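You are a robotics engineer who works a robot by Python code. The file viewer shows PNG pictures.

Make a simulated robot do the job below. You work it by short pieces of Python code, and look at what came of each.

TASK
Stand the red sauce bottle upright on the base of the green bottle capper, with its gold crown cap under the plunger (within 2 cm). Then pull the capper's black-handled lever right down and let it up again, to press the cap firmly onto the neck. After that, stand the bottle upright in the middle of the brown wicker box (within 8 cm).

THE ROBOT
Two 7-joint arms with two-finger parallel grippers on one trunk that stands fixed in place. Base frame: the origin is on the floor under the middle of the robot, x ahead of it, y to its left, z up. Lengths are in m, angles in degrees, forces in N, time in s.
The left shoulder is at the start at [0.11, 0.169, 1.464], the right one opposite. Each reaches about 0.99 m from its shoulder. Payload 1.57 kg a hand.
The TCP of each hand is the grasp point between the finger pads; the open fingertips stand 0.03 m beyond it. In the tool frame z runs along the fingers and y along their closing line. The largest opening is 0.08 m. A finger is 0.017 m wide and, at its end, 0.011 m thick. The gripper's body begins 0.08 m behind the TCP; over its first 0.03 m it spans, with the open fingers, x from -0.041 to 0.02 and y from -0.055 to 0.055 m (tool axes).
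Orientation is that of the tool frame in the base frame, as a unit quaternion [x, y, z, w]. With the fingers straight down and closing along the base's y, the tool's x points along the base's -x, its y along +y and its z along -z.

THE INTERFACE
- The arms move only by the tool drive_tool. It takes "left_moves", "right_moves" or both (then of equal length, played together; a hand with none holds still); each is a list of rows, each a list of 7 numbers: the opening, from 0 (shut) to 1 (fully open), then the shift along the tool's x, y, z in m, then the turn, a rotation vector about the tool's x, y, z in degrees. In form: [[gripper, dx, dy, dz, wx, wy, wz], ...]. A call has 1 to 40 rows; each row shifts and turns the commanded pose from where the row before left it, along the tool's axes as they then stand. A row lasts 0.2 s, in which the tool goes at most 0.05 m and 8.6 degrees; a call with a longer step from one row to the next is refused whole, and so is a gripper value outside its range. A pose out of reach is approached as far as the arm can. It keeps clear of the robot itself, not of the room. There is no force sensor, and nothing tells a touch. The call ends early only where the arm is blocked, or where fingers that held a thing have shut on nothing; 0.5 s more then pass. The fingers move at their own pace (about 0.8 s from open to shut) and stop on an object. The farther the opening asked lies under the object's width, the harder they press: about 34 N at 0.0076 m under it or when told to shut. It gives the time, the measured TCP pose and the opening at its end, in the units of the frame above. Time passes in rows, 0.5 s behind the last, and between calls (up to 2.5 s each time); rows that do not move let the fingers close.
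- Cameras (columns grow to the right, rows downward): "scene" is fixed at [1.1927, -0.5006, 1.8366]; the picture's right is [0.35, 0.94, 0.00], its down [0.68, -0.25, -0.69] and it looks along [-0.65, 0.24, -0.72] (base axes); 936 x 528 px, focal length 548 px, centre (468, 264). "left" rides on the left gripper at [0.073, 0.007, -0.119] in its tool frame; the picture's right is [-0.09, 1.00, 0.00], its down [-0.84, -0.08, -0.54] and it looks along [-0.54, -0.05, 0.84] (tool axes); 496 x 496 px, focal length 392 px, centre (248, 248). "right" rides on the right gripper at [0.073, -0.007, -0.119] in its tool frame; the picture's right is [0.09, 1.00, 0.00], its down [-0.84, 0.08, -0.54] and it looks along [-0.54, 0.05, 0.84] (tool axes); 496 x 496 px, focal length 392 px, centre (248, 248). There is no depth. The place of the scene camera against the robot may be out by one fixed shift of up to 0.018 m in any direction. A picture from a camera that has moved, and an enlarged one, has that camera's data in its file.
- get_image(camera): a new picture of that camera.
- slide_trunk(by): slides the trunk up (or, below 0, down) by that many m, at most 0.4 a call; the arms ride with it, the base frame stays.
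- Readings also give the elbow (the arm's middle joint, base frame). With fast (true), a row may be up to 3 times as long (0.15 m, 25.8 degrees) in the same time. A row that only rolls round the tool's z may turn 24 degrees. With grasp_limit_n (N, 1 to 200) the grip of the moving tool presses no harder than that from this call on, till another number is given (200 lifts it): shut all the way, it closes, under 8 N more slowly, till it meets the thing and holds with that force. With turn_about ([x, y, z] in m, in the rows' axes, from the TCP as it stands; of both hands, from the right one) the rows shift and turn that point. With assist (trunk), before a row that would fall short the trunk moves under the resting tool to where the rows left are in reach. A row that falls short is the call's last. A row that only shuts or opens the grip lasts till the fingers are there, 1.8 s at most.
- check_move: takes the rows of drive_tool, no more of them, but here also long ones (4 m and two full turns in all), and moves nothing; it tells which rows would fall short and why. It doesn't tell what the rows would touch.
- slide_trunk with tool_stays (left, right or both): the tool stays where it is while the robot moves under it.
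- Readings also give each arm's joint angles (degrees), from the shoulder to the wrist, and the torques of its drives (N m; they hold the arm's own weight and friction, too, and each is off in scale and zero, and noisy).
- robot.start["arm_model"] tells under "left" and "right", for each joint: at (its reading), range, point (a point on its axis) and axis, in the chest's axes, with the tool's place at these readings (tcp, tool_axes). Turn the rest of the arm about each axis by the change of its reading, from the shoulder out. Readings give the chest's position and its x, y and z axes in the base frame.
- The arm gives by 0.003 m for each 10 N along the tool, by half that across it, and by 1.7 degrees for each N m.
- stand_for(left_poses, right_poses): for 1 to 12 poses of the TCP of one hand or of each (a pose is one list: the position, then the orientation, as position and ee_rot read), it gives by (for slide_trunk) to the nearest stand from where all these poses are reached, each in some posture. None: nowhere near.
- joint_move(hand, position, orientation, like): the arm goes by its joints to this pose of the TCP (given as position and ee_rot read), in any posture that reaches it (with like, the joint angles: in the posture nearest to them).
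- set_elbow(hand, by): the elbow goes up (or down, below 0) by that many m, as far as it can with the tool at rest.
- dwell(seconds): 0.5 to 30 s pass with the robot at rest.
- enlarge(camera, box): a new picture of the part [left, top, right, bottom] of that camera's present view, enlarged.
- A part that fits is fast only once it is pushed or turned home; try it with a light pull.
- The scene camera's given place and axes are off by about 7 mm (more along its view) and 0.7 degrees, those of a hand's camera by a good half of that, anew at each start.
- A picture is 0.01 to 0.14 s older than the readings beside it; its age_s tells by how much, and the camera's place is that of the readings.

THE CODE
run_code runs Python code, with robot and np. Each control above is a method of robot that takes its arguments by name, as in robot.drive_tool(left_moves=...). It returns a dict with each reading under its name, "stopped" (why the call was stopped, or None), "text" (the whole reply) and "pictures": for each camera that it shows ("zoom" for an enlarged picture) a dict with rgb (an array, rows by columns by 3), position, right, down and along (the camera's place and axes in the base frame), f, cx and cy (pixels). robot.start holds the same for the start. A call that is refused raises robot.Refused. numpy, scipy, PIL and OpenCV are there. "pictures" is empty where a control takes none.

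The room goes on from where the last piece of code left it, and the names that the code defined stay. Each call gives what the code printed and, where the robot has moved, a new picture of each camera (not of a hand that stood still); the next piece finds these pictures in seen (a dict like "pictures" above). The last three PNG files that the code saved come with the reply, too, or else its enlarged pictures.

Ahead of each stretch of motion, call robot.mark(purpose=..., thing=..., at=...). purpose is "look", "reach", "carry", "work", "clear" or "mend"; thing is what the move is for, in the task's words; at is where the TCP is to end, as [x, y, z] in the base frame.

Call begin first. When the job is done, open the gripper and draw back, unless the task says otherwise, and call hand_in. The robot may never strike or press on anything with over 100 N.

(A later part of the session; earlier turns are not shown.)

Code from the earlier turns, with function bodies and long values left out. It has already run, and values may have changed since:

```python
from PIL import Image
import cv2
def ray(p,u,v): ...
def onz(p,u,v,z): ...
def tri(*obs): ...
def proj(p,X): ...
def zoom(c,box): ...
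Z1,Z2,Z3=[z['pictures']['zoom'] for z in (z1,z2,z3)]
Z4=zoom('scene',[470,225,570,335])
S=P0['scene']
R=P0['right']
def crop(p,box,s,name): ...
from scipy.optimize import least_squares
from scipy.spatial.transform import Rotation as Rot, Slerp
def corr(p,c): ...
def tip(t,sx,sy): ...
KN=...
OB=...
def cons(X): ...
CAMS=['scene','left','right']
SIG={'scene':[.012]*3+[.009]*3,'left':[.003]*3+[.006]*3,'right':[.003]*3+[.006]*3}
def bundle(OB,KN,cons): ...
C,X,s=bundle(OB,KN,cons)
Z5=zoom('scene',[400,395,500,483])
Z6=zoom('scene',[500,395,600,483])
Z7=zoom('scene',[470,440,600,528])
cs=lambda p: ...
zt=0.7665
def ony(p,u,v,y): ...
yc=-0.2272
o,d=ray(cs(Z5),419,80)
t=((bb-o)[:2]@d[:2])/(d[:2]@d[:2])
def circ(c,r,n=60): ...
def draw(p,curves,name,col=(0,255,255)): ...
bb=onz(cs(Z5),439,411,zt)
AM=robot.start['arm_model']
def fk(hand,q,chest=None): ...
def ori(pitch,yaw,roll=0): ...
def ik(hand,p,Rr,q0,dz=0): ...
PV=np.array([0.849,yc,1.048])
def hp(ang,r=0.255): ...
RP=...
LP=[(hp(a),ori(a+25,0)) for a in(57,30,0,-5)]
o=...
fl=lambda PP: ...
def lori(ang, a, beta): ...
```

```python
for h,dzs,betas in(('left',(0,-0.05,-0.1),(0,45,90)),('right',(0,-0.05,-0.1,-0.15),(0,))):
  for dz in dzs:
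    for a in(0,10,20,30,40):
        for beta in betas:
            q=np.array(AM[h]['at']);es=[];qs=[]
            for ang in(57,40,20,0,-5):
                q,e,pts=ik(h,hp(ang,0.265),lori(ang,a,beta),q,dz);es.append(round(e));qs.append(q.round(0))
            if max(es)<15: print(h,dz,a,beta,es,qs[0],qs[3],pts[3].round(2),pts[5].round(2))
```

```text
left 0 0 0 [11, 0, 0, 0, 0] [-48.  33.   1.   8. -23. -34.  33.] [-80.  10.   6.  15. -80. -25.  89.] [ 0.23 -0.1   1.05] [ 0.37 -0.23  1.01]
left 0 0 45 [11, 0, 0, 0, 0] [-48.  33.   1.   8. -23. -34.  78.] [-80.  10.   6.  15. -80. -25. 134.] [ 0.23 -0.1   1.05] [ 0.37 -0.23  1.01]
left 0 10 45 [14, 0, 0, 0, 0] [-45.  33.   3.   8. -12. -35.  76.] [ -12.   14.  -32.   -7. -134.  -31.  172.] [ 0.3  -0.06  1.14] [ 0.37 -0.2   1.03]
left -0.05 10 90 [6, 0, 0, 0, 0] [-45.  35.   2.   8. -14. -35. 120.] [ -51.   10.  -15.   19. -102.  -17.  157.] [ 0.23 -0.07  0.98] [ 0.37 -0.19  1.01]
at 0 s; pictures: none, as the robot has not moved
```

```python
import time
t0=time.time()
seeds=[np.array(x,float) for x in([60,35,-25,5,10,-30,0],[-20,25,25,20,40,-35,0],[5,22,0,20,0,-35,0],[50,22,-25,20,-30,-35,0])]
for dz in(0.05,0,-0.1):
    for a in(0,15,30,45):
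        for sd in seeds[:3]:
            q=sd;es=[];qs=[]
            for ang in(57,30,10,-3):
                q,e,pts=ik('right',hp(ang,0.255),lori(ang,a,0),q,dz);es.append(round(e));qs.append(q.round(0))
            print(dz,a,es,qs[0],qs[-1],pts[3].round(2),pts[5].round(2))
print(time.time()-t0)
for a in(0,15,30,45):
    print(a,robot.stand_for(right_poses=fl([(hp(g),lori(g,a,0)) for g in(57,30,10,-3)]))['text'],robot.stand_for(left_poses=fl([(hp(g),lori(g,a,0)) for g in(57,30,10,-3)]))['text'])
```

```text
0.05 0 [21, 40, 0, 0] [ 64.  37. -36.   6.  16. -31.  16.] [ 57.  15. -23. -13. -20.  26. -28.] [ 0.43 -0.31  1.19] [ 0.38 -0.23  1.02]
0.05 0 [10, 8, 0, 0] [-34.  27.  36.  15.  30. -39. -14.] [ 3. -2.  9. 30.  0. -7. 18.] [ 0.19 -0.22  1.04] [ 0.38 -0.23  1.02]
0.05 0 [10, 8, 0, 0] [-34.  27.  36.  15.  30. -39. -14.] [ 3. -2.  9. 30.  0. -7. 18.] [ 0.19 -0.22  1.04] [ 0.38 -0.23  1.02]
0.05 15 [0, 67, 14, 0] [ 56.  37. -31.   5.  16. -34.  14.] [ 61.  18. -28. -15.  -4.  23. -29.] [ 0.44 -0.32  1.24] [ 0.38 -0.23  1.08]
0.05 15 [0, 52, 93, 51] [-30.  32.  27.  10.   2. -39. -24.] [ -56.    7.   36.  -17.  164.  -34. -119.] [ 0.37 -0.13  1.2 ] [ 0.42 -0.28  1.09]
0.05 15 [0, 52, 93, 51] [-30.  32.  27.  10.   2. -39. -24.] [ -56.    7.   36.  -17.  164.  -34. -119.] [ 0.37 -0.13  1.2 ] [ 0.42 -0.28  1.09]
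0.05 30 [0, 62, 22, 0] [ 31.  35. -15.   4.   9. -39.   4.] [ 58.  23. -30. -17.  12.  18. -24.] [ 0.46 -0.31  1.3 ] [ 0.4  -0.23  1.13]
0.05 30 [0, 44, 0, 0] [ -6.  35.   9.   4.  -5. -39. -15.] [-33.  22.  28. -15. -32.  19.  28.] [ 0.47 -0.14  1.29] [ 0.4  -0.23  1.13]
0.05 30 [0, 44, 0, 0] [ -6.  35.   9.   4.  -5. -39. -15.] [-33.  22.  28. -15. -32.  19.  28.] [ 0.47 -0.14  1.29] [ 0.4  -0.23  1.13]
0.05 45 [31, 9, 14, 0] [ 12.  36.  -3.   2.   1. -39.  -6.] [-27.  28.  27. -17. -42.  12.  22.] [ 0.48 -0.16  1.35] [ 0.43 -0.23  1.18]
0.05 45 [31, 9, 14, 0] [ 12.  36.  -3.   2.   1. -39.  -6.] [-27.  28.  27. -17. -42.  12.  22.] [ 0.48 -0.16  1.35] [ 0.43 -0.23  1.18]
0.05 45 [31, 9, 14, 0] [ 12.  36.  -3.   2.   1. -39.  -6.] [-27.  28.  27. -17. -42.  12.  22.] [ 0.48 -0.16  1.35] [ 0.43 -0.23  1.18]
0 0 [12, 104, 0, 0] [ 65.  37. -36.  10.  16. -35.  19.] [113.   0. -34. -12. -49.  11. -55.] [ 0.28 -0.37  1.12] [ 0.38 -0.23  1.02]
0 0 [0, 53, 0, 0] [-39.  31.  36.  14.  15. -39. -23.] [-30.  18.  25. -13. -11.  29.  28.] [ 0.46 -0.15  1.18] [ 0.38 -0.23  1.02]
0 0 [0, 53, 0, 0] [-39.  31.  36.  14.  15. -39. -23.] [-30.  18.  25. -13. -11.  29.  28.] [ 0.46 -0.15  1.18] [ 0.38 -0.23  1.02]
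0 15 [0, 97, 46, 0] [ 53.  37. -28.   8.  18. -38.  15.] [ 63.  21. -33. -17.   6.  23. -26.] [ 0.44 -0.31  1.24] [ 0.38 -0.23  1.08]
0 15 [0, 83, 20, 0] [-27.  36.  23.   8.  -7. -39. -25.] [-33.  22.  29. -16. -26.  25.  26.] [ 0.46 -0.15  1.24] [ 0.38 -0.23  1.08]
0 15 [0, 83, 20, 0] [-27.  36.  23.   8.  -7. -39. -25.] [-33.  22.  29. -16. -26.  25.  26.] [ 0.46 -0.15  1.24] [ 0.38 -0.23  1.08]
0 30 [11, 47, 24, 0] [  1.  37.   5.   3.  -3. -39. -11.] [-36.  27.  34. -17. -42.  17.  22.] [ 0.45 -0.16  1.3 ] [ 0.4  -0.23  1.13]
0 30 [11, 47, 24, 0] [  1.  37.   5.   3.  -3. -39. -11.] [-36.  27.  34. -17. -42.  17.  22.] [ 0.45 -0.16  1.3 ] [ 0.4  -0.23  1.13]
0 30 [11, 47, 24, 0] [  1.  37.   5.   3.  -3. -39. -11.] [-36.  27.  34. -17. -42.  17.  22.] [ 0.45 -0.16  1.3 ] [ 0.4  -0.23  1.13]
0 45 [45, 11, 39, 0] [  9.  37.  -1.   2.  -1. -39.  -7.] [-34.  33.  35. -17. -54.   8.  20.] [ 0.44 -0.17  1.36] [ 0.43 -0.23  1.18]
0 45 [45, 11, 39, 0] [  9.  37.  -1.   2.  -1. -39.  -7.] [-34.  33.  35. -17. -54.   8.  20.] [ 0.44 -0.17  1.36] [ 0.43 -0.23  1.18]
0 45 [45, 11, 39, 0] [  9.  37.  -1.   2.  -1. -39.  -7.] [-34.  33.  35. -17. -54.   8.  20.] [ 0.44 -0.17  1.36] [ 0.43 -0.23  1.18]
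-0.1 0 [21, 105, 0, 0] [ 62.  37. -31.  15.  21. -39.  21.] [141.  -8. -30. -15. -29.   4. -99.] [ 0.23 -0.35  1.  ] [ 0.38 -0.23  1.02]
-0.1 0 [20, 99, 51, 0] [-37.  37.  29.  13.  -7. -39. -28.] [-35.  26.  35. -17. -33.  28.  20.] [ 0.45 -0.17  1.19] [ 0.38 -0.23  1.02]
-0.1 0 [20, 99, 51, 0] [-37.  37.  29.  13.  -7. -39. -28.] [-35.  26.  35. -17. -33.  28.  20.] [ 0.45 -0.17  1.19] [ 0.38 -0.23  1.02]
-0.1 15 [51, 73, 127, 0] [ 54.  37. -25.  12.  28. -39.  17.] [ 126.   -4.  -36.  -15.    8.    9. -117.] [ 0.26 -0.37  1.03] [ 0.38 -0.23  1.08]
-0.1 15 [49, 63, 73, 27] [-30.  37.  22.  11. -16. -39. -25.] [-34.  29.  36. -17. -43.  24.  17.] [ 0.44 -0.18  1.22] [ 0.39 -0.24  1.04]
-0.1 15 [49, 63, 73, 27] [-30.  37.  22.  11. -16. -39. -25.] [-34.  29.  36. -17. -43.  24.  17.] [ 0.44 -0.18  1.22] [ 0.39 -0.24  1.04]
-0.1 30 [82, 46, 123, 114] [ 45.  37. -19.   9.  30. -39.  12.] [  80.   37.  -36.  -17.  113.  -17. -116.] [ 0.39 -0.37  1.3 ] [ 0.51 -0.35  1.15]
-0.1 30 [78, 32, 111, 48] [-22.  37.  15.   8. -22. -39. -22.] [-31.  37.  36. -17. -52.  10.  10.] [ 0.42 -0.21  1.3 ] [ 0.44 -0.23  1.11]
-0.1 30 [78, 32, 111, 48] [-22.  37.  15.   8. -22. -39. -22.] [-31.  37.  36. -17. -52.  10.  10.] [ 0.42 -0.21  1.3 ] [ 0.44 -0.23  1.11]
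-0.1 45 [114, 40, 91, 97] [ 31.  37. -11.   6.  23. -39.   4.] [ 74.  37. -36. -14.  93. -11. -84.] [ 0.41 -0.34  1.3 ] [ 0.53 -0.31  1.15]
-0.1 45 [107, 30, 75, 79] [-16.  37.  10.   6. -25. -39. -20.] [  -7.   37.   36.  -17.   44.  -11. -109.] [ 0.38 -0.33  1.3 ] [ 0.5  -0.3   1.15]
-0.1 45 [107, 30, 75, 79] [-16.  37.  10.   6. -25. -39. -20.] [  -7.   37.   36.  -17.   44.  -11. -109.] [ 0.38 -0.33  1.3 ] [ 0.5  -0.3   1.15]
8.252001285552979
0 by: 0.1 by: None
15 by: 0.1 by: None
30 by: 0.1 by: None
45 by: None by: None
at 0 s; pictures: scene
```

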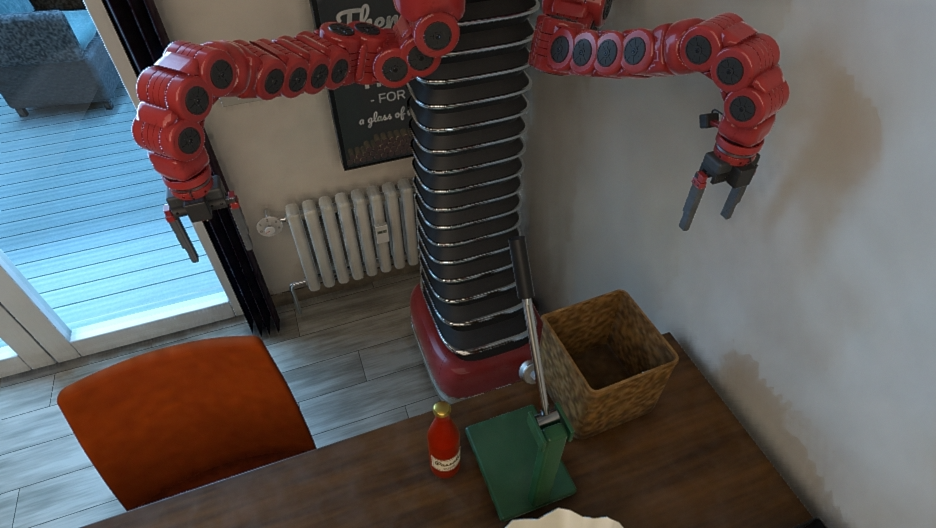

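```python
t0=time.time()
def margin(h,q):
    rg=np.array(AM[h]['range']);w=np.linalg.norm(AM[h]['axis'],axis=1)
    return (np.minimum(q-rg[:,0],rg[:,1]-q)*w).min()
for h,sg in(('left',1),('right',-1)):
  for dz in(-0.05,-0.1,-0.15):
    for a in(30,45,60,75,90):
        for beta in(45,70,90,110):
            q=np.array(AM[h]['at']);es=[];qs=[]
            for ang in(57,40,20,0,-5):
                q,e,pts=ik(h,hp(ang,0.26),lori(ang,a,sg*beta),q,dz);es.append(round(e));qs.append(q.round(0))
                if e>12:break
            if max(es)<12: print(h,dz,a,beta,es,round(min(margin(h,x) for x in qs)),qs[0],qs[3],pts[3].round(2),pts[5].round(2))
print(time.time()-t0)
```

```text
left -0.05 45 70 [11, 0, 0, 0, 0] 0 [-33.  34.   7.   7.  32. -33.  90.] [  2.  27. -28.  -8.  28.   9.  46.] [0.44 0.02 1.23] [ 0.43 -0.08  1.06]
left -0.05 75 90 [0, 0, 0, 0, 0] 0 [-38.  32.  19.  -1.  73. -27.  60.] [-63.  23.  32. -16. 111. -34. -68.] [0.45 0.01 1.19] [ 0.53 -0.02  1.02]
left -0.05 75 110 [0, 0, 1, 0, 0] 0 [-61.  33.  35.  -7.  86. -23.  36.] [-38.  21.  12. -16. 125. -39. -77.] [0.48 0.03 1.12] [ 0.54 -0.03  0.95]
left -0.05 90 90 [10, 0, 0, 0, 0] 27 [-25.  28.  11.   1.  92. -28.  56.] [-27.  14.  10.  12. 104. -25.   1.] [0.45 0.11 1.04] [ 0.59 -0.01  1.03]
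left -0.05 90 110 [0, 0, 0, 0, 9] 0 [-50.  30.  27.  -9. 106. -29.  23.] [-42.  17.  16.  -5. 128. -37. -48.] [0.46 0.07 1.07] [ 0.58 -0.02  0.96]
left -0.1 75 90 [0, 0, 0, 0, 0] 0 [-33.  33.  15.   1.  70. -28.  72.] [-64.  26.  36. -16. 101. -32. -68.] [0.45 0.02 1.19] [ 0.53 -0.02  1.02]
left -0.1 75 110 [0, 0, 11, 8, 0] 0 [-61.  36.  34.  -5.  75. -23.  47.] [-51.  24.  23. -17. 117. -39. -71.] [0.5  0.03 1.13] [ 0.54 -0.03  0.95]
left -0.1 90 110 [0, 0, 0, 0, 0] 0 [-52.  32.  28.  -7.  99. -27.  31.] [-45.  22.  20. -11. 115. -39. -58.] [0.48 0.05 1.09] [ 0.6  -0.03  0.95]
left -0.15 30 110 [0, 0, 0, 0, 0] 0 [-59.  37.  16.  11.  -1. -34. 125.] [-78.   5.  24.  30. -32. -24. 167.] [0.31 0.02 0.9 ] [ 0.41 -0.13  0.97]
left -0.15 45 90 [1, 0, 5, 0, 0] 0 [-35.  37.   7.   8.  28. -32. 110.] [ 14.  30. -36.  -6.  29.  10.  63.] [0.43 0.04 1.16] [ 0.44 -0.08  1.01]
left -0.15 45 110 [0, 0, 0, 0, 0] 0 [-70.  37.  28.  10.  19. -31. 113.] [-63.   6.  19.  31. -17. -17. 149.] [0.33 0.05 0.88] [ 0.44 -0.08  0.96]
left -0.15 75 90 [5, 0, 0, 0, 0] 8 [-27.  34.  10.   4.  68. -28.  85.] [ 28.  15. -32.   7.  48. -17.   4.] [0.41 0.13 1.02] [ 0.53 -0.02  1.02]
left -0.15 90 110 [0, 0, 0, 0, 0] 0 [-51.  34.  28.  -6.  94. -26.  40.] [-50.  25.  24. -13. 108. -39. -58.] [0.49 0.04 1.1 ] [ 0.6  -0.03  0.95]
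right -0.05 60 90 [0, 0, 0, 0, 0] 0 [ 42.  35.  -5.  -1.  69. -35.  56.] [ 92.  17. -29.  -5.  59. -26. -36.] [ 0.32 -0.45  1.11] [ 0.48 -0.41  1.02]
right -0.05 60 110 [0, 0, 0, 0, 0] 0 [ 66.  37. -22.  -8.  91. -27.  45.] [ 81.  16. -20.  -6.  72. -31. -42.] [ 0.33 -0.44  1.06] [ 0.49 -0.4   0.95]
right -0.05 75 110 [0, 0, 0, 0, 7] 0 [ 59.  33. -16.  -6.  91. -31.  41.] [ 64.  17. -13.  -1.  76. -38. -30.] [ 0.37 -0.42  1.06] [ 0.53 -0.42  0.96]
right -0.1 60 90 [0, 0, 0, 0, 0] 0 [ 33.  35.   2.   2.  71. -39.  68.] [ 87.  24. -29. -11.  81. -26. -53.] [ 0.34 -0.48  1.13] [ 0.48 -0.41  1.02]
right -0.1 60 110 [0, 5, 0, 0, 0] 0 [ 69.  37. -23.  -2.  89. -28.  65.] [ 80.  21. -22. -11.  83. -30. -53.] [ 0.35 -0.46  1.08] [ 0.49 -0.4   0.95]
right -0.1 75 110 [0, 0, 0, 0, 0] 3 [ 57.  35. -14.  -7.  94. -32.  45.] [ 74.  18. -19.  -3.  75. -36. -30.] [ 0.37 -0.43  1.04] [ 0.54 -0.42  0.95]
right -0.15 45 90 [0, 0, 0, 0, 0] 0 [ 37.  37.  -3.   6.  66. -38.  85.] [ 56.  10.  -8.  30.  85. -35.  59.] [ 0.32 -0.33  0.87] [ 0.44 -0.38  1.01]
right -0.15 45 110 [0, 5, 0, 0, 0] 0 [ 66.  37. -21.   8.  70. -30. 108.] [ 63.   5. -15.  27.  81. -35.  52.] [ 0.31 -0.27  0.87] [ 0.44 -0.37  0.96]
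right -0.15 60 90 [10, 0, 0, 0, 0] 0 [ 31.  36.   3.   3.  74. -39.  74.] [ 43.  13.   5.  23. 109. -33.  43.] [ 0.33 -0.39  0.91] [ 0.48 -0.41  1.02]
right -0.15 60 110 [0, 4, 9, 0, 0] 0 [ 66.  37. -20.   1.  87. -29.  81.] [ 81.  25. -26. -15.  92. -32. -58.] [ 0.36 -0.47  1.08] [ 0.49 -0.4   0.95]
right -0.15 75 110 [0, 0, 0, 0, 0] 0 [ 54.  37. -11.  -7.  95. -33.  52.] [ 80.  20. -25.  -4.  77. -34. -26.] [ 0.37 -0.45  1.03] [ 0.54 -0.42  0.95]
18.1100435256958
at 0 s; pictures: none, as the robot has not moved
```

```python
print('chair',tri((corr(R,C['right']),250,45),(cs(S),256,338)))
CMD={h:(np.array(robot.start[h+'_position']),Rot.from_quat(robot.start[h+'_ee_rot'])) for h in('left','right')}
def rows_of(p0,o0,poses):
    rows=[]
    for p,o,g in poses:
        p=np.array(p,float)
        rows.append([float(g)]+list(map(float,o0.inv().apply(p-p0)))+list(map(float,np.degrees((o0.inv()*o).as_rotvec()))));p0,o0=p,o
    return rows
def chk(h,poses,dz=0):
    r=robot.check_move(**{h+'_moves':rows_of(*CMD[h],[(np.array(p)-[0,0,dz],o,1) for p,o,*_ in poses])});return r['text']
for dz in(0,-0.06,-0.12,-0.18):
  for pt in(20,28):
    RP=[([0.63,-0.42,0.93],ori(pt,22)),([0.74,-0.369,0.87],ori(pt,22)),([0.74,-0.36,0.90],ori(pt,24)),([0.779,yc,0.90],ori(pt,33)),([0.779,yc,0.882],ori(pt,33)),([0.779,yc,0.975],ori(pt,33)),
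      ([0.70,-0.19,1.0],ori(pt,20)),([0.68,-0.16,1.1],ori(pt,10)),([0.68,-0.14,1.18],ori(pt,5)),([0.69,0,1.18],ori(pt,5)),([0.69,0,1.08],ori(pt,5)),([0.69,0,0.97],ori(pt,5))]
    print('R',dz,pt,chk('right',RP,dz))
  for a in(60,70,80):
    o=lori(57,a,90)
    LP=[(hp(57)-o.apply([0,0,.1]),o)]+[(hp(g),lori(g,a,90)) for g in(57,45,30,15,0,-5,15,30,45,57)]
    print('L',dz,a,chk('left',LP,dz))
```

```text
chair (array([ 0.3759, -0.6677,  0.8718]), [0.0084, 0.0084])
R 0 20 right hand would fall short: row 1, 2, 5 (row 1: joint 3, 6 at its end (1 is at the shoulder); short by 0.277 m and 49.0 degrees; another posture of the arm reaches the last pose; with assist the robot looks for a place from which the rows are in reach)
R 0 28 right hand would fall short: row 1 (row 1: joint 3, 6 at its end (1 is at the shoulder); short by 0.277 m and 43.0 degrees; another posture of the arm reaches the last pose; with assist the robot looks for a place from which the rows are in reach)
L 0 60 left hand would fall short: row 1, 2, 3, 4, 5, 6, 7, 8, 9, 10 (row 1: joint 2, 6 at its end (1 is at the shoulder); short by 0.322 m and 93.0 degrees; another posture of the arm reaches the last pose; with assist the robot looks for a place from which the rows are in reach)
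L 0 70 left hand would fall short: row 1, 2, 3, 4, 5, 6, 7, 8, 9, 10 (row 1: joint 2, 6 at its end (1 is at the shoulder); short by 0.313 m and 95.0 degrees; another posture of the arm reaches the last pose; with assist the robot looks for a place from which the rows are in reach)
L 0 80 left hand would fall short: row 1, 2, 3, 4, 5, 6, 7, 8, 9, 10 (row 1: joint 2, 6 at its end (1 is at the shoulder); short by 0.306 m and 99.0 degrees; another posture of the arm reaches the last pose; with assist the robot looks for a place from which the rows are in reach)
R -0.06 20 right hand would fall short: row 1 (row 1: joint 3, 6 at its end (1 is at the shoulder); short by 0.263 m and 51.0 degrees; another posture of the arm reaches the last pose; with assist the robot looks for a place from which the rows are in reach)
R -0.06 28 right hand would fall short: row 1 (row 1: joint 3, 6 at its end (1 is at the shoulder); short by 0.251 m and 43.0 degrees; another posture of the arm reaches the last pose; with assist the robot looks for a place from which the rows are in reach)
L -0.06 60 left hand would fall short: row 1, 2, 3, 4, 5, 6, 7, 8, 9, 10 (row 1: joint 2, 6 at its end (1 is at the shoulder); short by 0.346 m and 93.0 degrees; another posture of the arm reaches the last pose; with assist the robot looks for a place from which the rows are in reach)
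L -0.06 70 left hand would fall short: row 1, 2, 3, 4, 5, 6, 7, 8, 9, 10 (row 1: joint 2, 6 at its end (1 is at the shoulder); short by 0.334 m and 96.0 degrees; another posture of the arm reaches the last pose; with assist the robot looks for a place from which the rows are in reach)
L -0.06 80 left hand would fall short: row 1, 2, 3, 4, 5, 6, 7, 8, 9, 10 (row 1: joint 2, 6 at its end (1 is at the shoulder); short by 0.326 m and 99.0 degrees; another posture of the arm reaches the last pose; with assist the robot looks for a place from which the rows are in reach)
R -0.12 20 right hand would fall short: row 1, 2, 10 (row 1: joint 3, 6 at its end (1 is at the shoulder); short by 0.237 m and 49.0 degrees; another posture of the arm reaches the last pose; with assist the robot looks for a place from which the rows are in reach)
R -0.12 28 right hand would fall short: row 1, 2, 10 (row 1: joint 3, 6 at its end (1 is at the shoulder); short by 0.234 m and 43.0 degrees; another posture of the arm reaches the last pose; with assist the robot looks for a place from which the rows are in reach)
L -0.12 60 left hand would fall short: row 1, 2, 3, 4, 5, 6, 7, 8, 9, 10 (row 1: joint 2, 6 at its end (1 is at the shoulder); short by 0.376 m and 93.0 degrees; another posture of the arm reaches the last pose; with assist the robot looks for a place from which the rows are in reach)
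L -0.12 70 left hand would fall short: row 1, 2, 3, 4, 5, 6, 7, 8, 9, 10 (row 1: joint 2, 6 at its end (1 is at the shoulder); short by 0.363 m and 96.0 degrees; another posture of the arm reaches the last pose; with assist the robot looks for a place from which the rows are in reach)
L -0.12 80 left hand would fall short: row 1, 2, 3, 4, 5, 6, 7, 8, 9, 10 (row 1: joint 2, 6 at its end (1 is at the shoulder); short by 0.353 m and 99.0 degrees; another posture of the arm reaches the last pose; with assist the robot looks for a place from which the rows are in reach)
R -0.18 20 right hand would fall short: row 1, 2, 10 (row 1: joint 3, 6 at its end (1 is at the shoulder); short by 0.22 m and 48.0 degrees; another posture of the arm reaches the last pose; with assist the robot looks for a place from which the rows are in reach)
R -0.18 28 right hand would fall short: row 1, 2, 10, 11 (row 1: joint 3, 6 at its end (1 is at the shoulder); short by 0.212 m and 41.0 degrees; another posture of the arm reaches the last pose; with assist the robot looks for a place from which the rows are in reach)
L -0.18 60 left hand would fall short: row 1, 2, 3, 4, 5, 6, 7, 8, 9, 10, 11 (row 1: joint 2, 6 at its end (1 is at the shoulder); short by 0.413 m and 93.0 degrees; another posture of the arm reaches the last pose; with assist the robot looks for a place from which the rows are in reach)
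L -0.18 70 left hand would fall short: row 1, 2, 3, 4, 5, 6, 7, 8, 9, 10, 11 (row 1: joint 2, 6 at its end (1 is at the shoulder); short by 0.399 m and 96.0 degrees; another posture of the arm reaches the last pose; with assist the robot looks for a place from which the rows are in reach)
L -0.18 80 left hand would fall short: row 1, 2, 3, 4, 5, 6, 7, 8, 9, 10, 11 (row 1: joint 2, 6 at its end (1 is at the shoulder); short by 0.388 m and 99.0 degrees; another posture of the arm reaches the last pose; with assist the robot looks for a place from which the rows are in reach)
at 0 s; pictures: scene
```

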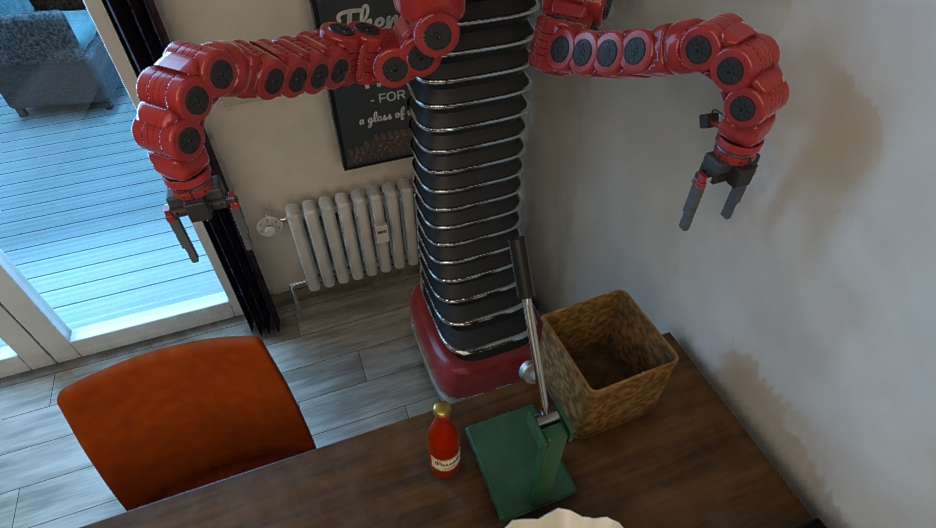

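```python
def ikc(hand,p,Rr,q0,dz=0,wq=0.01):
    ch=np.array(robot.start['chest position'])+[0,0,dz];rg=np.array(AM[hand]['range'])
    q0=np.clip(q0,rg[:,0]+.1,rg[:,1]-.1);w=np.linalg.norm(AM[hand]['axis'],axis=1);mid=rg.mean(1);hw=(rg[:,1]-rg[:,0])/2
    def f(q):
        a,b,_=fk(hand,q,ch)
        return np.r_[(a-p)*1000,np.degrees((Rot.from_matrix(b)*Rr.inv()).as_rotvec())*3,(q-q0)*w*wq,((q-mid)/hw)**6*1.5]
    s=least_squares(f,q0,bounds=(rg[:,0],rg[:,1]));return s.x,np.linalg.norm(s.fun[:6]),fk(hand,s.x,ch)[2]
def jpath(h,q0,q1,n,dz,start,end,ease=True):
    ch=np.array(robot.start['chest position'])+[0,0,dz];out=[]
    F=lambda q:(fk(h,q,ch)[0],Rot.from_matrix(fk(h,q,ch)[1]))
    a,b=F(q0),F(q1)
    e0=start[0]-a[0];e1=np.array(end[0])-b[0];r0=(start[1]*a[1].inv()).as_rotvec();r1=(end[1]*b[1].inv()).as_rotvec()
    for t in np.linspace(0,1,n+1)[1:]:
        s=(0.5*t+0.5*(3*t*t-2*t**3)) if ease else t
        p,o=F(q0+(q1-q0)*s);out.append((p+e0*(1-s)+e1*s,Rot.from_rotvec(r0*(1-s)+r1*s)*o))
    return out
for dz in(0,-0.05,-0.1):
  for pt in(22,28):
    RP=[([0.64,-0.41,0.92],ori(pt,22)),([0.74,-0.369,0.87],ori(pt,22)),([0.74,-0.36,0.90],ori(pt,24)),([0.779,yc,0.90],ori(pt,33)),([0.779,yc,0.882],ori(pt,33)),([0.779,yc,0.975],ori(pt,33)),
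      ([0.72,-0.19,1.0],ori(pt,20)),([0.70,-0.16,1.1],ori(pt,10)),([0.70,-0.14,1.18],ori(pt,5)),([0.69,0,1.18],ori(pt,5)),([0.69,0,1.08],ori(pt,5)),([0.69,0,0.97],ori(pt,5))]
    q0=np.array(AM['right']['at']);q1,e,pts=ikc('right',np.array(RP[0][0]),RP[0][1],q0,dz)
    J=jpath('right',q0,q1,12,dz,(CMD['right'][0]+[0,0,dz],CMD['right'][1]),RP[0])
    print('R',dz,pt,q1.round(0),round(e,1),chk('right',J+RP[1:],dz))
  for a in(60,70,80):
    o=lori(57,a,90)
    LP=[(hp(57)-o.apply([0,0,.08]),o)]+[(hp(g),lori(g,a,90)) for g in(57,45,30,15,0,-5,15,30,45,57)]
    q0=np.array(AM['left']['at']);q1,e,pts=ikc('left',np.array(LP[0][0]),LP[0][1],q0,dz)
    J=jpath('left',q0,q1,12,dz,(CMD['left'][0]+[0,0,dz],CMD['left'][1]),LP[0])
    print('L',dz,a,q1.round(0),round(e,1),chk('left',J+LP[1:],dz))
```

```text
R 0 22 [ 85.  10. -19.   9.  38. -24. -99.] 0.0 right hand would fall short: row 13, 16 (row 13: the arm can't take that pose from this posture; short by 0.008 m and 0.0 degrees; another posture of the arm reaches the last pose; with assist the robot looks for a place from which the rows are in reach)
R 0 28 [ 90.  11. -23.   7.  27. -22. -95.] 0.0 every row is in reach
L 0 60 [-61.  37.  36.  -0.  45. -29.  61.] 0.2 every row is in reach
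L 0 70 [-46.  35.  30.  -4.  61. -29.  47.] 0.0 every row is in reach
L 0 80 [-35.  31.  23.  -4.  78. -31.  41.] 0.0 every row is in reach
R -0.05 22 [  97.   12.  -27.    4.   32.  -20. -100.] 0.0 every row is in reach
R -0.05 28 [ 96.  15. -27.   1.  31. -18. -94.] 0.0 every row is in reach
L -0.05 60 [-62.  36.  36.   5.  49. -33.  76.] 0.2 every row is in reach
L -0.05 70 [-52.  35.  33.   1.  61. -32.  63.] 0.1 every row is in reach
L -0.05 80 [-39.  33.  26.  -2.  75. -32.  52.] 0.0 every row is in reach
R -0.1 22 [  99.   17.  -29.   -1.   43.  -17. -101.] 0.0 right hand would fall short: row 21 (row 21: the arm would meet the other arm; short by 0.012 m and 0.0 degrees; another posture of the arm reaches the last pose; with assist the robot looks for a place from which the rows are in reach)
R -0.1 28 [ 97.  19. -29.  -2.  44. -15. -96.] 0.0 right hand would fall short: row 21 (row 21: the arm would meet the other arm; short by 0.022 m and 0.0 degrees; another posture of the arm reaches the last pose; with assist the robot looks for a place from which the rows are in reach)
L -0.1 60 [-47.  32.  28.  13.  66. -36. 105.] 0.0 every row is in reach
L -0.1 70 [-44.  31.  28.   9.  76. -34.  92.] 0.0 every row is in reach
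L -0.1 80 [-40.  33.  26.   2.  77. -33.  67.] 0.0 every row is in reach
at 0 s; pictures: scene
```

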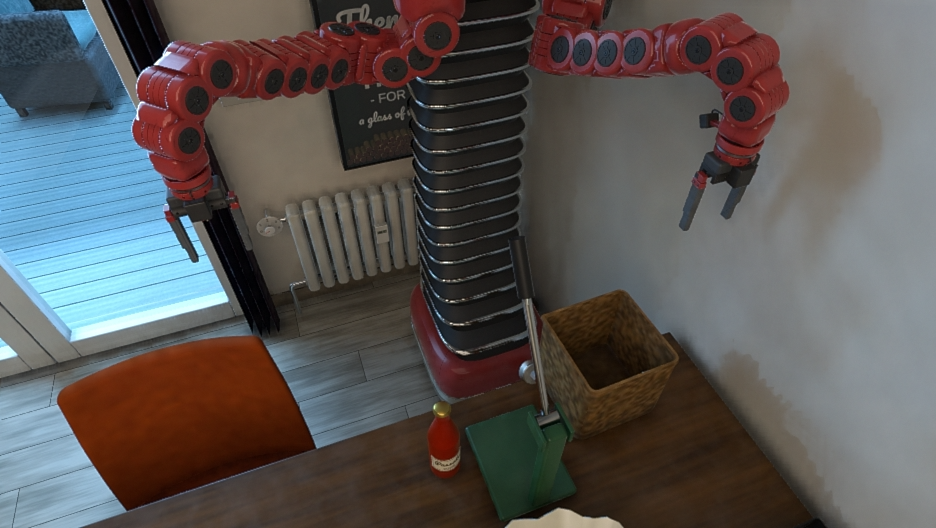

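```python
dz=-0.05
G1=np.array([0.7405,-0.369,0.865]);O1=ori(28,20)
pre=G1-O1.apply([0,0,0.125])
q0=np.array(AM['right']['at']);q1,e,pts=ikc('right',pre,O1,q0,dz)
J=jpath('right',q0,q1,16,dz,(CMD['right'][0]+[0,0,dz],CMD['right'][1]),(pre,O1))
rw=np.array(rows_of(CMD['right'][0]+[0,0,dz],CMD['right'][1],[(p,o,1) for p,o in J]))
for (p,o),r in zip(J,rw): print(p,o.apply([0,0,1]),round(np.linalg.norm(r[1:4]),3),round(np.linalg.norm(r[4:]),1))
print(pts,chk('right',J+[(G1,O1)],dz))
```

```text
[ 0.4161 -0.6565  1.1182] [ 0.0356  0.0259 -0.999 ] 0.019 3.4
[ 0.428  -0.6498  1.0978] [ 0.0815  0.0571 -0.995 ] 0.024 4.3
[ 0.4422 -0.6402  1.075 ] [ 0.1366  0.0944 -0.9861] 0.029 5.0
[ 0.4584 -0.6273  1.0509] [ 0.1992  0.1362 -0.9705] 0.032 5.5
[ 0.4762 -0.6113  1.027 ] [ 0.2673  0.1802 -0.9466] 0.034 5.8
[ 0.4951 -0.5924  1.0044] [ 0.3389  0.2238 -0.9138] 0.035 5.9
[ 0.5145 -0.5712  0.9842] [ 0.4115  0.264  -0.8723] 0.035 5.9
[ 0.5338 -0.5485  0.967 ] [ 0.4828  0.2982 -0.8234] 0.034 5.7
[ 0.5525 -0.5254  0.9531] [ 0.5506  0.3241 -0.7693] 0.033 5.4
[ 0.5701 -0.5025  0.9425] [ 0.613   0.3408 -0.7128] 0.031 5.0
[ 0.5862 -0.4809  0.9348] [ 0.6685  0.348  -0.6573] 0.028 4.6
[ 0.6004 -0.461   0.9297] [ 0.7164  0.3468 -0.6054] 0.025 4.1
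[ 0.6127 -0.4434  0.9266] [ 0.7562  0.3391 -0.5596] 0.022 3.5
[ 0.6228 -0.4284  0.9248] [ 0.788   0.3274 -0.5214] 0.018 2.9
[ 0.6309 -0.4161  0.924 ] [ 0.8123  0.3142 -0.4913] 0.015 2.4
[ 0.6368 -0.4067  0.9237] [ 0.8297  0.302  -0.4695] 0.011 1.8
[[ 0.1109 -0.1687  1.4144]
 [ 0.1    -0.256   1.2639]
 [ 0.1125 -0.3381  1.1876]
 [ 0.2884 -0.4677  1.1164]
 [ 0.3332 -0.496   1.0941]
 [ 0.4584 -0.4717  1.0246]
 [ 0.5082 -0.4536  0.9964]] every row is in reach
at 0 s; pictures: scene
```

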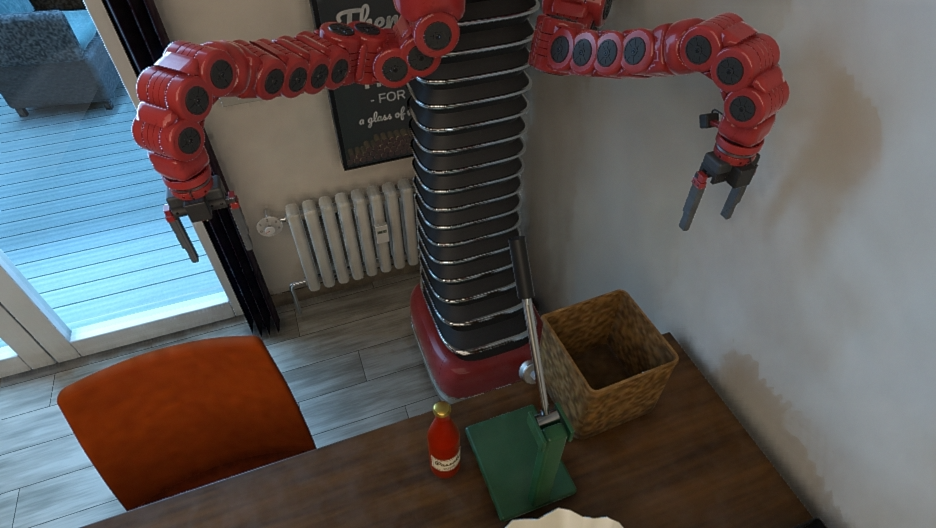

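```python
def sync(r,hands=('left','right')):
    for h in hands: CMD[h]=(np.array(r[h+'_position']),Rot.from_quat(r[h+'_ee_rot']))
def show(r):
    print({k:v for k,v in r.items() if k not in('pictures','text','chest axes')})
def drive(left=None,right=None,**kw):
    global LAST
    a={}
    for h,P in(('left',left),('right',right)):
        if P: a[h+'_moves']=rows_of(*CMD[h],P)
    r=robot.drive_tool(**a,**kw);LAST=r
    for h,P in(('left',left),('right',right)):
        if P:
            CMD[h]=(np.array(P[-1][0],float),P[-1][1])
            print(h,'err',np.array(r[h+'_position'])-CMD[h][0],np.degrees((Rot.from_quat(r[h+'_ee_rot'])*CMD[h][1].inv()).as_rotvec()).round(2))
    print(r['text']);return r
robot.mark(purpose='reach',thing='red sauce bottle',at=G1.tolist())
r=robot.slide_trunk(by=-0.05);sync(r);show(r)
J=jpath('right',np.array(r['right_joint angles']),q1,14,dz,CMD['right'],(pre,O1))
r=drive(right=[(p,o,1) for p,o in J])
```

```text
{'stopped': None, 'clock': 1.3, 'left_position': [0.654, 0.1683, 1.1614], 'left_ee_rot': [0.0, 1.0, 0.0, -0.001], 'left_finger_gap': 0.08, 'left_joint angles': [-47.0, 37.6, 28.9, 4.4, -21.8, -39.5, -19.5], 'left_joint torques': [-0.05, 9.14, -3.49, 3.5, 0.11, -0.07, 0.11], 'left_elbow': [0.4692, 0.1048, 1.3802], 'right_position': [0.4071, -0.6613, 1.1359], 'right_ee_rot': [0.001, 1.0, 0.001, -0.001], 'right_finger_gap': 0.08, 'right_joint angles': [95.1, 35.7, -22.9, 3.6, 13.6, -38.6, -44.4], 'right_joint torques': [0.53, 12.35, 1.46, 2.93, 0.16, -0.08, -0.02], 'right_elbow': [0.2638, -0.5205, 1.3628], 'trunk travel left (down, up)': [-0.728, 0.162], 'chest position': [0.0049, -0.0019, 1.3264]}
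right err [-0.001   0.0017  0.0007] [0.04 0.02 0.05]
clock: 5.2
left_position: [0.6543, 0.1681, 1.1609]
left_ee_rot: [0.0, 1.0, 0.0, -0.001]
left_finger_gap: 0.08
left_joint angles: [-47.4, 37.6, 29.1, 4.3, -22.0, -39.3, -19.4]
left_joint torques: [0.11, 9.13, -3.59, 3.3, 0.0, 0.07, 0.12]
left_elbow: [0.469, 0.1039, 1.3808]
right_position: [0.6358, -0.405, 0.9244]
right_ee_rot: [-0.149, 0.844, 0.09, 0.507]
right_finger_gap: 0.08
right_joint angles: [85.7, 5.1, -30.5, 17.8, 4.2, -30.6, -84.8]
right_joint torques: [0.35, 8.5, -9.44, 0.23, 1.77, 0.23, 0.07]
right_elbow: [0.3194, -0.3195, 1.0432]
right joints allow a turn about the tool's z of: [260.0, -100.0]
trunk travel left (down, up): [-0.728, 0.162]
chest position: [0.002, -0.0014, 1.3287]
chest axes: [[1.0, 0.0001, -0.0028], [-0.0001, 1.0, 0.0009], [0.0028, -0.0009, 1.0]]
at 5 s; pictures: scene, right, left
```

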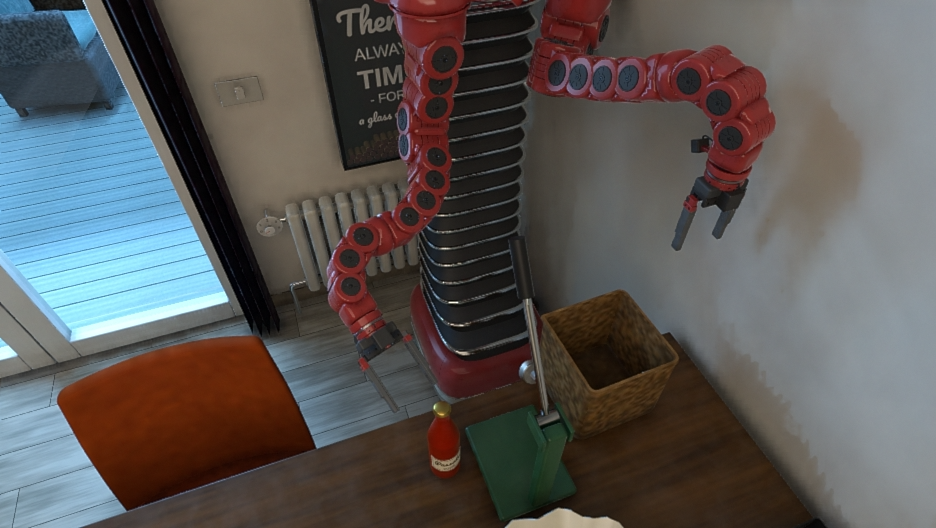

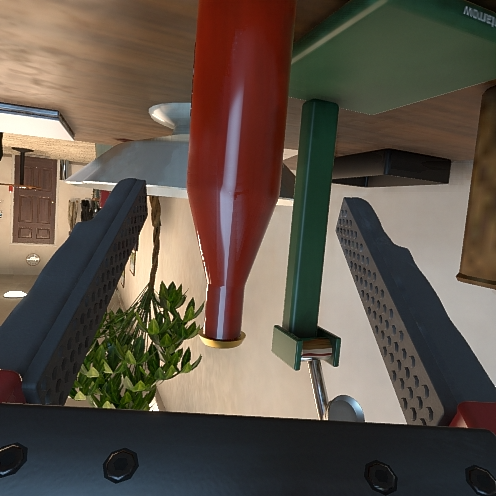

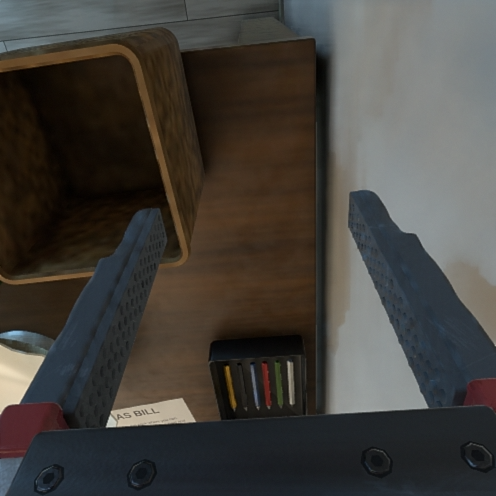

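```python
R1=seen['right'];S1=seen['scene'];L1=seen['left'];r1=LAST
Y1=zoom('right',[260,310,380,430]);Y2=zoom('right',[170,255,280,365]);Y3=zoom('right',[280,0,496,216]);Y4=zoom('right',[413,220,496,303])
Image.fromarray(np.vstack([np.hstack([Y1['rgb'],Y2['rgb']]),np.hstack([Y3['rgb'],Y4['rgb']])])).save('f.png')
Y5=zoom('scene',[340,335,480,423]);Image.fromarray(Y5['rgb']).save('g.png')
o=Rot.from_quat(r1['right_ee_rot']);t=np.array(r1['right_position'])
for sy in(-1,1):print([proj(cs(Y5),t+o.apply([sx*.0085,sy*.04,.03])) for sx in(-1,1)])
```

```text
[array([409.8133, 447.8897]), array([398.9906, 454.2113])]
[array([612.5306, 301.9317]), array([599.2371, 310.0819])]
at 5 s; pictures: f.png, g.png
```

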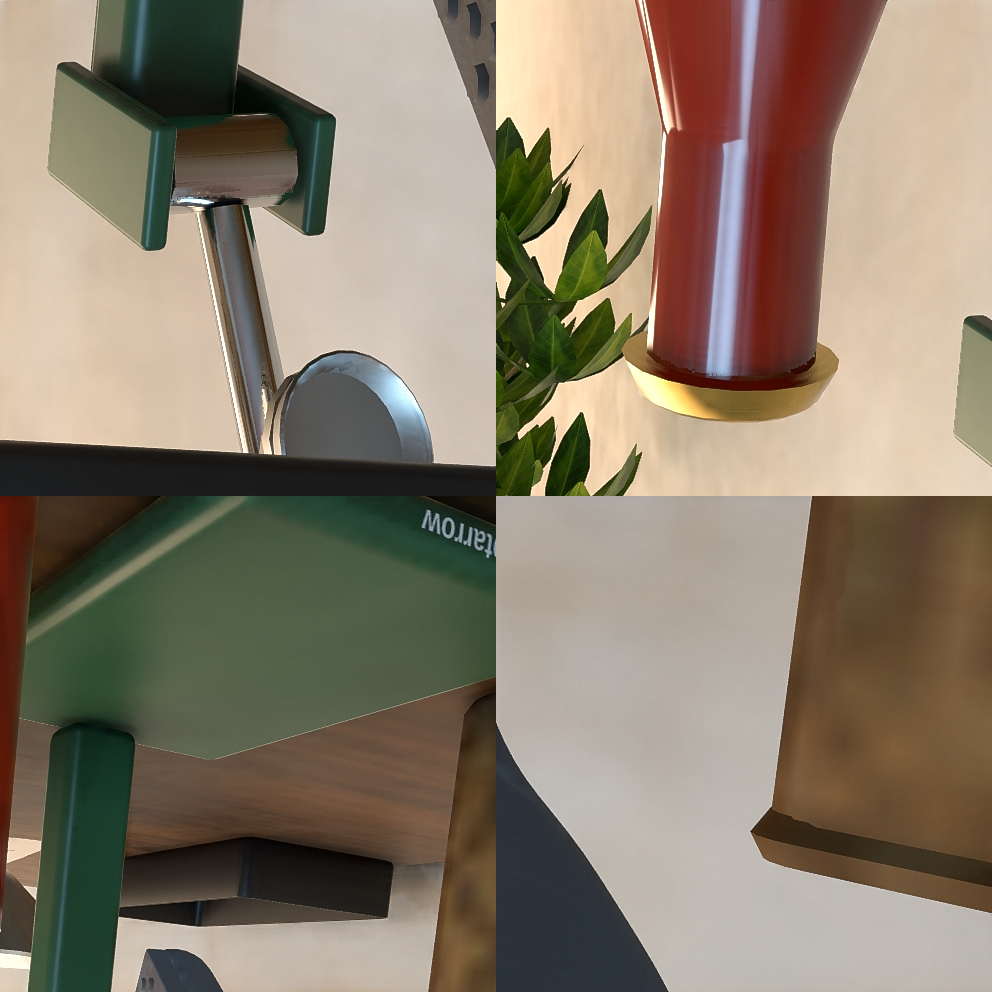

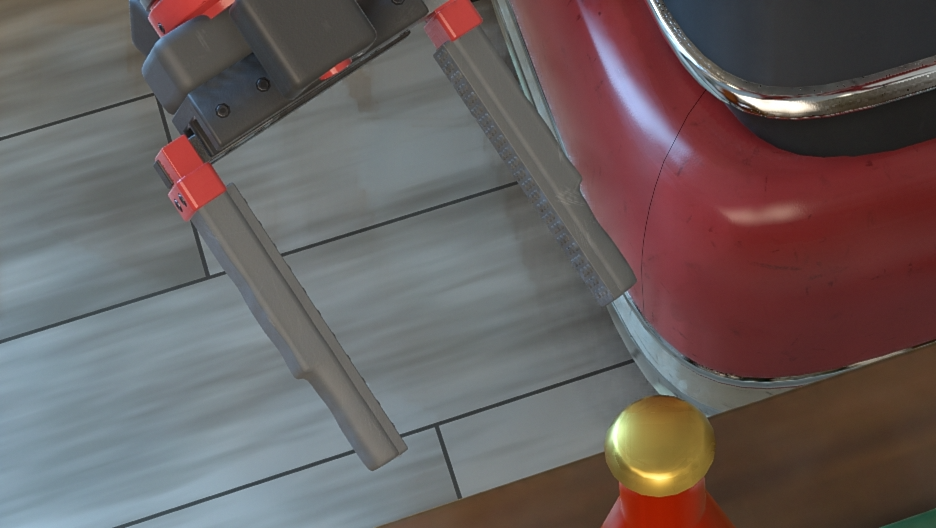

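```python
KN+=[('scene',Y5,408,447,t+o.apply([-.0085,-.04,.03]),4),('scene',Y5,602,306,t+o.apply([.0085,.04,.03]),4)]
OB+=[('k1','right',Y1,153,247,3),('k1','scene',Z6,347,102,3),('k2','right',Y1,49,172,3),('k2','scene',Z6,432,284,3),
('k3','right',Y1,57,64,3),('k3','scene',Z6,415,339,3),('k4','right',Y1,154,123,3),('k4','scene',Z6,329,160,3),('k5','right',Y1,313,233,3),('k5','scene',Z6,511,45,3),
('cap','right',Y2,235,355,4),('cap','scene',Z5,419,88,3),('bc','right',Y3,213,263,3),('bc','scene',Z7,712,295,4),('tc','left',L1,315,38,1.5)]
C,X,s=bundle(OB,KN,cons)
print(C)
for k,v in X.items():print(k,v)
cr=lambda p:corr(p,C['right']);cl=lambda p:corr(p,C['left'])
print('pivot',tri((cr(Y1),226,161),(cs(Z6),455,148)))
yc=(X['k1'][1]+X['k5'][1])/2;print(yc)
print('plunger face',ony(cr(Y1),360,431,yc),tri((cr(Y1),360,431),(cs(Z3),447,169)))
for n,p,u,v in(('piv',Z6,455,148),('end',Z4,453,63),('hs',Z4,498,342),('pl',Z3,447,169)):print(n,ony(cs(p),u,v,yc))
def onaxis(p,u,v,xy):
    o,d=ray(p,u,v);t=((np.array(xy)[:2]-o[:2])@d[:2])/(d[:2]@d[:2]);return o+t*d
for n,p,u,v in(('neck0 l',Y2,168,130),('neck0 r',Y2,339,130),('skirt l',Y2,127,352),('skirt r',Y2,343,362),('top',Y2,235,392),('sh l',R1,187,190),('sh r',R1,279,192),('b l',R1,198,5),('b r',R1,296,5)):print(n,onaxis(cr(p),u,v,X['cap']))
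```

```text
cost 24424.866003913598 max 96.30703738059647
{'scene': array([ 0.3438,  0.1569,  0.0736,  0.1761, -0.3051, -0.0138]), 'left': array([ 0.0056, -0.018 ,  0.0032, -0.0732, -0.054 , -0.0848]), 'right': array([ 0.0726, -0.0793,  0.0499, -0.5778, -0.4511,  0.1406])}
b1 [0.6117 0.0766 1.0168]
b2 [0.781  0.0865 1.0168]
b3 [ 0.8054 -0.0784  1.0174]
bc [ 1.0223 -0.1587  1.0977]
cap [ 0.4157 -0.3399  0.6953]
e1 [ 0.8033 -0.9095  0.956 ]
e2 [ 0.7279 -0.4388  0.9555]
e3 [ 0.8186 -1.0268  0.9543]
e4 [ 0.7508 -0.5126  0.9618]
e5 [0.6326 0.0971 0.9558]
k1 [-3.432   0.0373 -4.2178]
k2 [-10.4208   0.9005 -13.8288]
k3 [ -9157559.6271    748355.8326 -12085159.8866]
k4 [-7696053.46     355675.9821 -9446443.4109]
k5 [ -9925315.2456    955296.6851 -12150735.1168]
tc [0.623  0.1842 0.956 ]
w1 [0.9915 0.2059 0.9544]
w2 [0.9532 0.2235 0.956 ]
pivot (array([ 2.2448, -0.3193,  2.8963]), [0.0882, 0.0882])
477648.361230996
plunger face [3952195.4621  477648.3612 7119332.2739] (array([ 0.7033, -0.2548,  1.0458]), [0.1153, 0.1153])
piv [-4475643.3905   477648.3612 -5555169.6195]
end [-4610401.2671   477648.3612 -2932521.5137]
hs [-4628165.8934   477648.3612 -3693071.2643]
pl [-5913823.6685   477648.3612 -6162147.7009]
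neck0 l [ 0.4153 -0.3411  0.7343]
neck0 r [ 0.413  -0.3555  0.7287]
skirt l [ 0.4193 -0.3308  0.7113]
skirt r [ 0.4136 -0.3493  0.6984]
top [ 0.4162 -0.3384  0.6996]
sh l [ 0.4142 -0.3456  0.7761]
sh r [ 0.4156 -0.376   0.7692]
b l [ 0.4133 -0.3643  0.8268]
b r [ 0.421  -0.3885  0.8223]
at 5 s; pictures: none, as the robot has not moved
```

```python
def bundle(OB,KN,cons):
    names=sorted({o[0] for o in OB}); x0=[np.zeros(18)]
    for n in names:
        oo=[o for o in OB if o[0]==n]; x0.append(onz(*oo[0][2:5],0.77) if len(oo)==1 else tri(*[o[2:5] for o in oo])[0])
    def un(x): return {c:x[6*i:6*i+6] for i,c in enumerate(CAMS)},{n:x[18+3*i:21+3*i] for i,n in enumerate(names)}
    def f(x):
        C,X=un(x);r=[]
        for c in CAMS:r+=list(C[c]/SIG[c])
        for c,p,u,v,Xk,s in KN:r+=list((proj(corr(p,C[c]),Xk)-[u,v])/s)
        for n,c,p,u,v,s in OB:r+=list((proj(corr(p,C[c]),X[n])-[u,v])/s)
        return np.array(r+cons(X))
    s=least_squares(f,np.concatenate(x0));print('cost',s.cost,'max',abs(s.fun).max());return (*un(s.x),s)
C,X,s=bundle(OB,KN,cons)
print(C)
for k,v in X.items():print(k,v)
print('pivot',tri((cr(Y1),226,161),(cs(Z6),455,148)))
yc=(X['k1'][1]+X['k5'][1])/2;print(yc)
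print('plunger face',ony(cr(Y1),360,431,yc),tri((cr(Y1),360,431),(cs(Z3),447,169)))
for n,p,u,v in(('piv',Z6,455,148),('end',Z4,453,63),('hs',Z4,498,342),('pl',Z3,447,169)):print(n,ony(cs(p),u,v,yc))
for n,p,u,v in(('neck0 l',Y2,168,130),('neck0 r',Y2,339,130),('skirt l',Y2,127,352),('skirt r',Y2,343,362),('top',Y2,235,392),('sh l',R1,187,190),('sh r',R1,279,192),('b l',R1,198,5),('b r',R1,296,5)):print(n,onaxis(cr(p),u,v,X['cap']))
print(onaxis(cs(Z5),439,411,X['cap']))
```

```text
cost 13.228001699753552 max 1.8379785123724786
{'scene': array([ 0.0069, -0.0019, -0.0093, -0.0014,  0.0021, -0.0043]), 'left': array([-0.003 , -0.0055, -0.0035,  0.0059,  0.0004, -0.0009]), 'right': array([ 0.002 , -0.0026,  0.0019, -0.0045,  0.0037, -0.0002])}
b1 [0.5973 0.0874 0.9618]
b2 [0.7869 0.0936 0.9618]
b3 [ 0.7941 -0.095   0.9618]
bc [ 0.8846 -0.1529  0.7874]
cap [ 0.7446 -0.3693  0.9925]
e1 [ 0.6212 -1.0448  0.767 ]
e2 [ 0.6207 -0.4972  0.767 ]
e3 [ 0.621  -0.7871  0.767 ]
e4 [ 0.6206 -0.2486  0.767 ]
e5 [0.6205 0.0949 0.767 ]
k1 [ 0.835  -0.2527  1.064 ]
k2 [ 0.8886 -0.2542  1.0648]
k3 [ 0.8882 -0.2552  1.0344]
k4 [ 0.835  -0.2553  1.0332]
k5 [ 0.8356 -0.2054  1.0647]
tc [0.6204 0.2484 0.767 ]
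w1 [1.0766 0.249  0.767 ]
w2 [1.1063 0.2487 0.767 ]
pivot (array([ 0.8489, -0.2259,  1.0485]), [0.0011, 0.0011])
-0.22900489452510836
plunger face [ 0.7815 -0.229   1.0857] (array([ 0.7803, -0.2294,  1.0855]), [0.0005, 0.0005])
piv [ 0.8528 -0.229   1.0551]
end [ 0.6912 -0.229   1.3036]
hs [ 0.7382 -0.229   1.2272]
pl [ 0.7797 -0.229   1.0852]
neck0 l [ 0.7481 -0.3803  0.9602]
neck0 r [ 0.7395 -0.3573  0.9584]
skirt l [ 0.749  -0.3838  0.9931]
skirt r [ 0.738  -0.3543  0.9924]
top [ 0.7443 -0.3684  0.9983]
sh l [ 0.7514 -0.397   0.9013]
sh r [ 0.7312 -0.3429  0.8977]
b l [ 0.7515 -0.3979  0.7909]
b r [ 0.731  -0.3426  0.7848]
[ 0.7445 -0.3698  0.775 ]
at 5 s; pictures: none, as the robot has not moved
```

```python
def line(a,b,n,g,ease=True):
    sl=Slerp([0,1],Rot.concatenate([a[1],b[1]]));out=[]
    for t in np.linspace(0,1,n+1)[1:]:
        s=min(1,0.4*t+0.6*(3*t*t-2*t**3)) if ease else t
        out.append((np.array(a[0])*(1-s)+np.array(b[0])*s,sl(s),g))
    return out
G1=np.array([0.7445,-0.3698,0.868])
sync(LAST,['right'])
P=line(CMD['right'],(G1,O1),6,1)+[(G1,O1,0)]
c=chk('right',P);print(c)
if 'every' in c:
    robot.mark(purpose='reach',thing='red sauce bottle',at=G1.tolist())
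    r=drive(right=P)
```

```text
every row is in reach
right err [0.0003 0.0007 0.0015] [0.04 0.02 0.05]
clock: 8.7
left_position: [0.6551, 0.1679, 1.1604]
left_ee_rot: [0.0, 1.0, 0.001, -0.001]
left_finger_gap: 0.08
left_joint angles: [-47.5, 37.7, 29.1, 4.3, -22.3, -39.3, -19.5]
left_joint torques: [0.08, 9.14, -3.56, 2.95, -0.02, 0.08, 0.02]
left_elbow: [0.469, 0.1039, 1.3808]
right_position: [0.7448, -0.3691, 0.8695]
right_ee_rot: [-0.149, 0.844, 0.09, 0.507]
right_finger_gap: 0.0596
right_joint angles: [67.4, 16.5, -18.9, 3.8, 42.9, -15.5, -87.5]
right_joint torques: [1.49, 19.21, -10.03, 10.6, 2.11, 0.47, 0.07]
right_elbow: [0.3682, -0.3715, 1.0529]
right joints allow a turn about the tool's z of: [310.0, -90.0]
trunk travel left (down, up): [-0.728, 0.162]
chest position: [0.0056, -0.0012, 1.3292]
chest axes: [[1.0, 0.0, -0.0037], [0.0, 1.0, 0.0014], [0.0037, -0.0014, 1.0]]
at 9 s; pictures: scene, right
```

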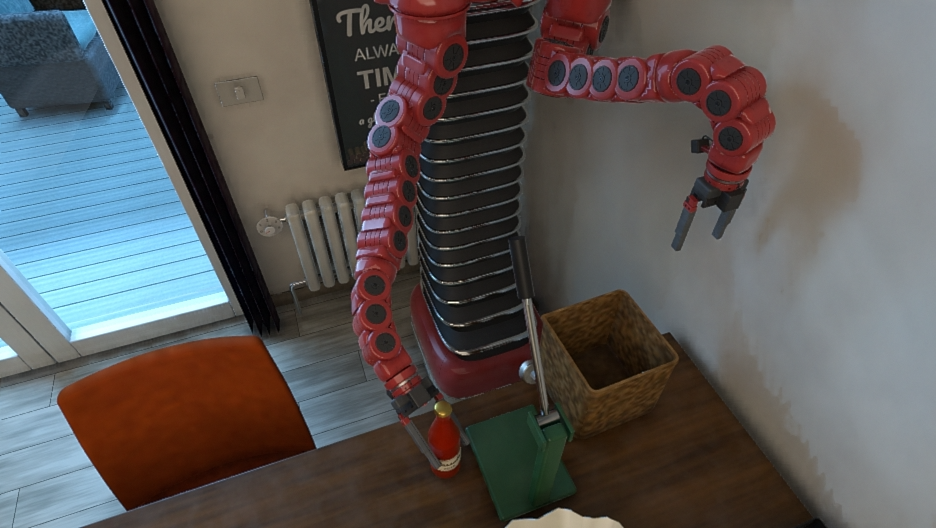

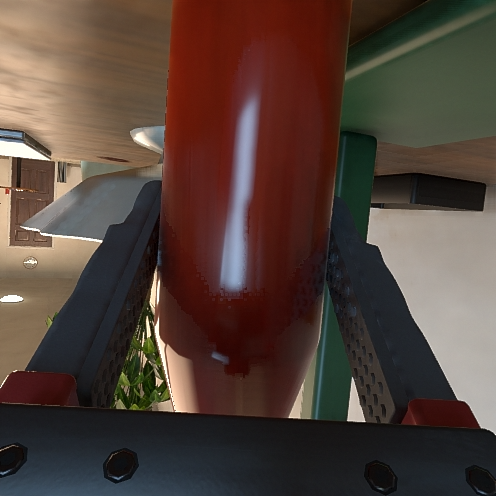

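```python
R2=seen['right'];r2=LAST
W1=zoom('right',[330,0,496,166]);W2=zoom('scene',[400,395,500,483])
def rect(x0,x1,y0,y1,z): return np.array([[x0,y0,z],[x1,y0,z],[x1,y1,z],[x0,y1,z],[x0,y0,z]])
print([onz(cs(Z2),u,v,0.785) for u,v in [(343,170),(588,86),(744,392),(477,502)]])
print('bc',tri((cr(R2),419,146),(cs(Z7),712,295),(cr(Y3),213,263)))
draw(cr(W1),[rect(0.70,0.889,-0.309,-0.149,z)[:4] for z in(0.767,0.787)],'a.png')
draw(cr(Y3),[rect(0.689,0.889,-0.309,-0.149,z) for z in(0.767,0.787)],'b.png')
Image.fromarray(np.hstack([np.array(Image.open(n)) for n in('a.png','b.png')])).save('b.png')
draw(cs(Z7),[rect(0.689,0.889,-0.309,-0.149,z) for z in(0.767,0.787)],'a.png')
draw(cs(W2),[circ(X['cap'],0.016),circ([.7446,-.3695,.767],0.028)],'c.png')
```

```text
[array([ 0.6904, -0.3077,  0.785 ]), array([ 0.6905, -0.1502,  0.785 ]), array([ 0.8862, -0.1496,  0.785 ]), array([ 0.8884, -0.3065,  0.785 ])]
bc (array([ 0.8847, -0.1528,  0.7858]), [0.0019, 0.0008, 0.0015])
at 9 s; pictures: b.png, a.png, c.png
```

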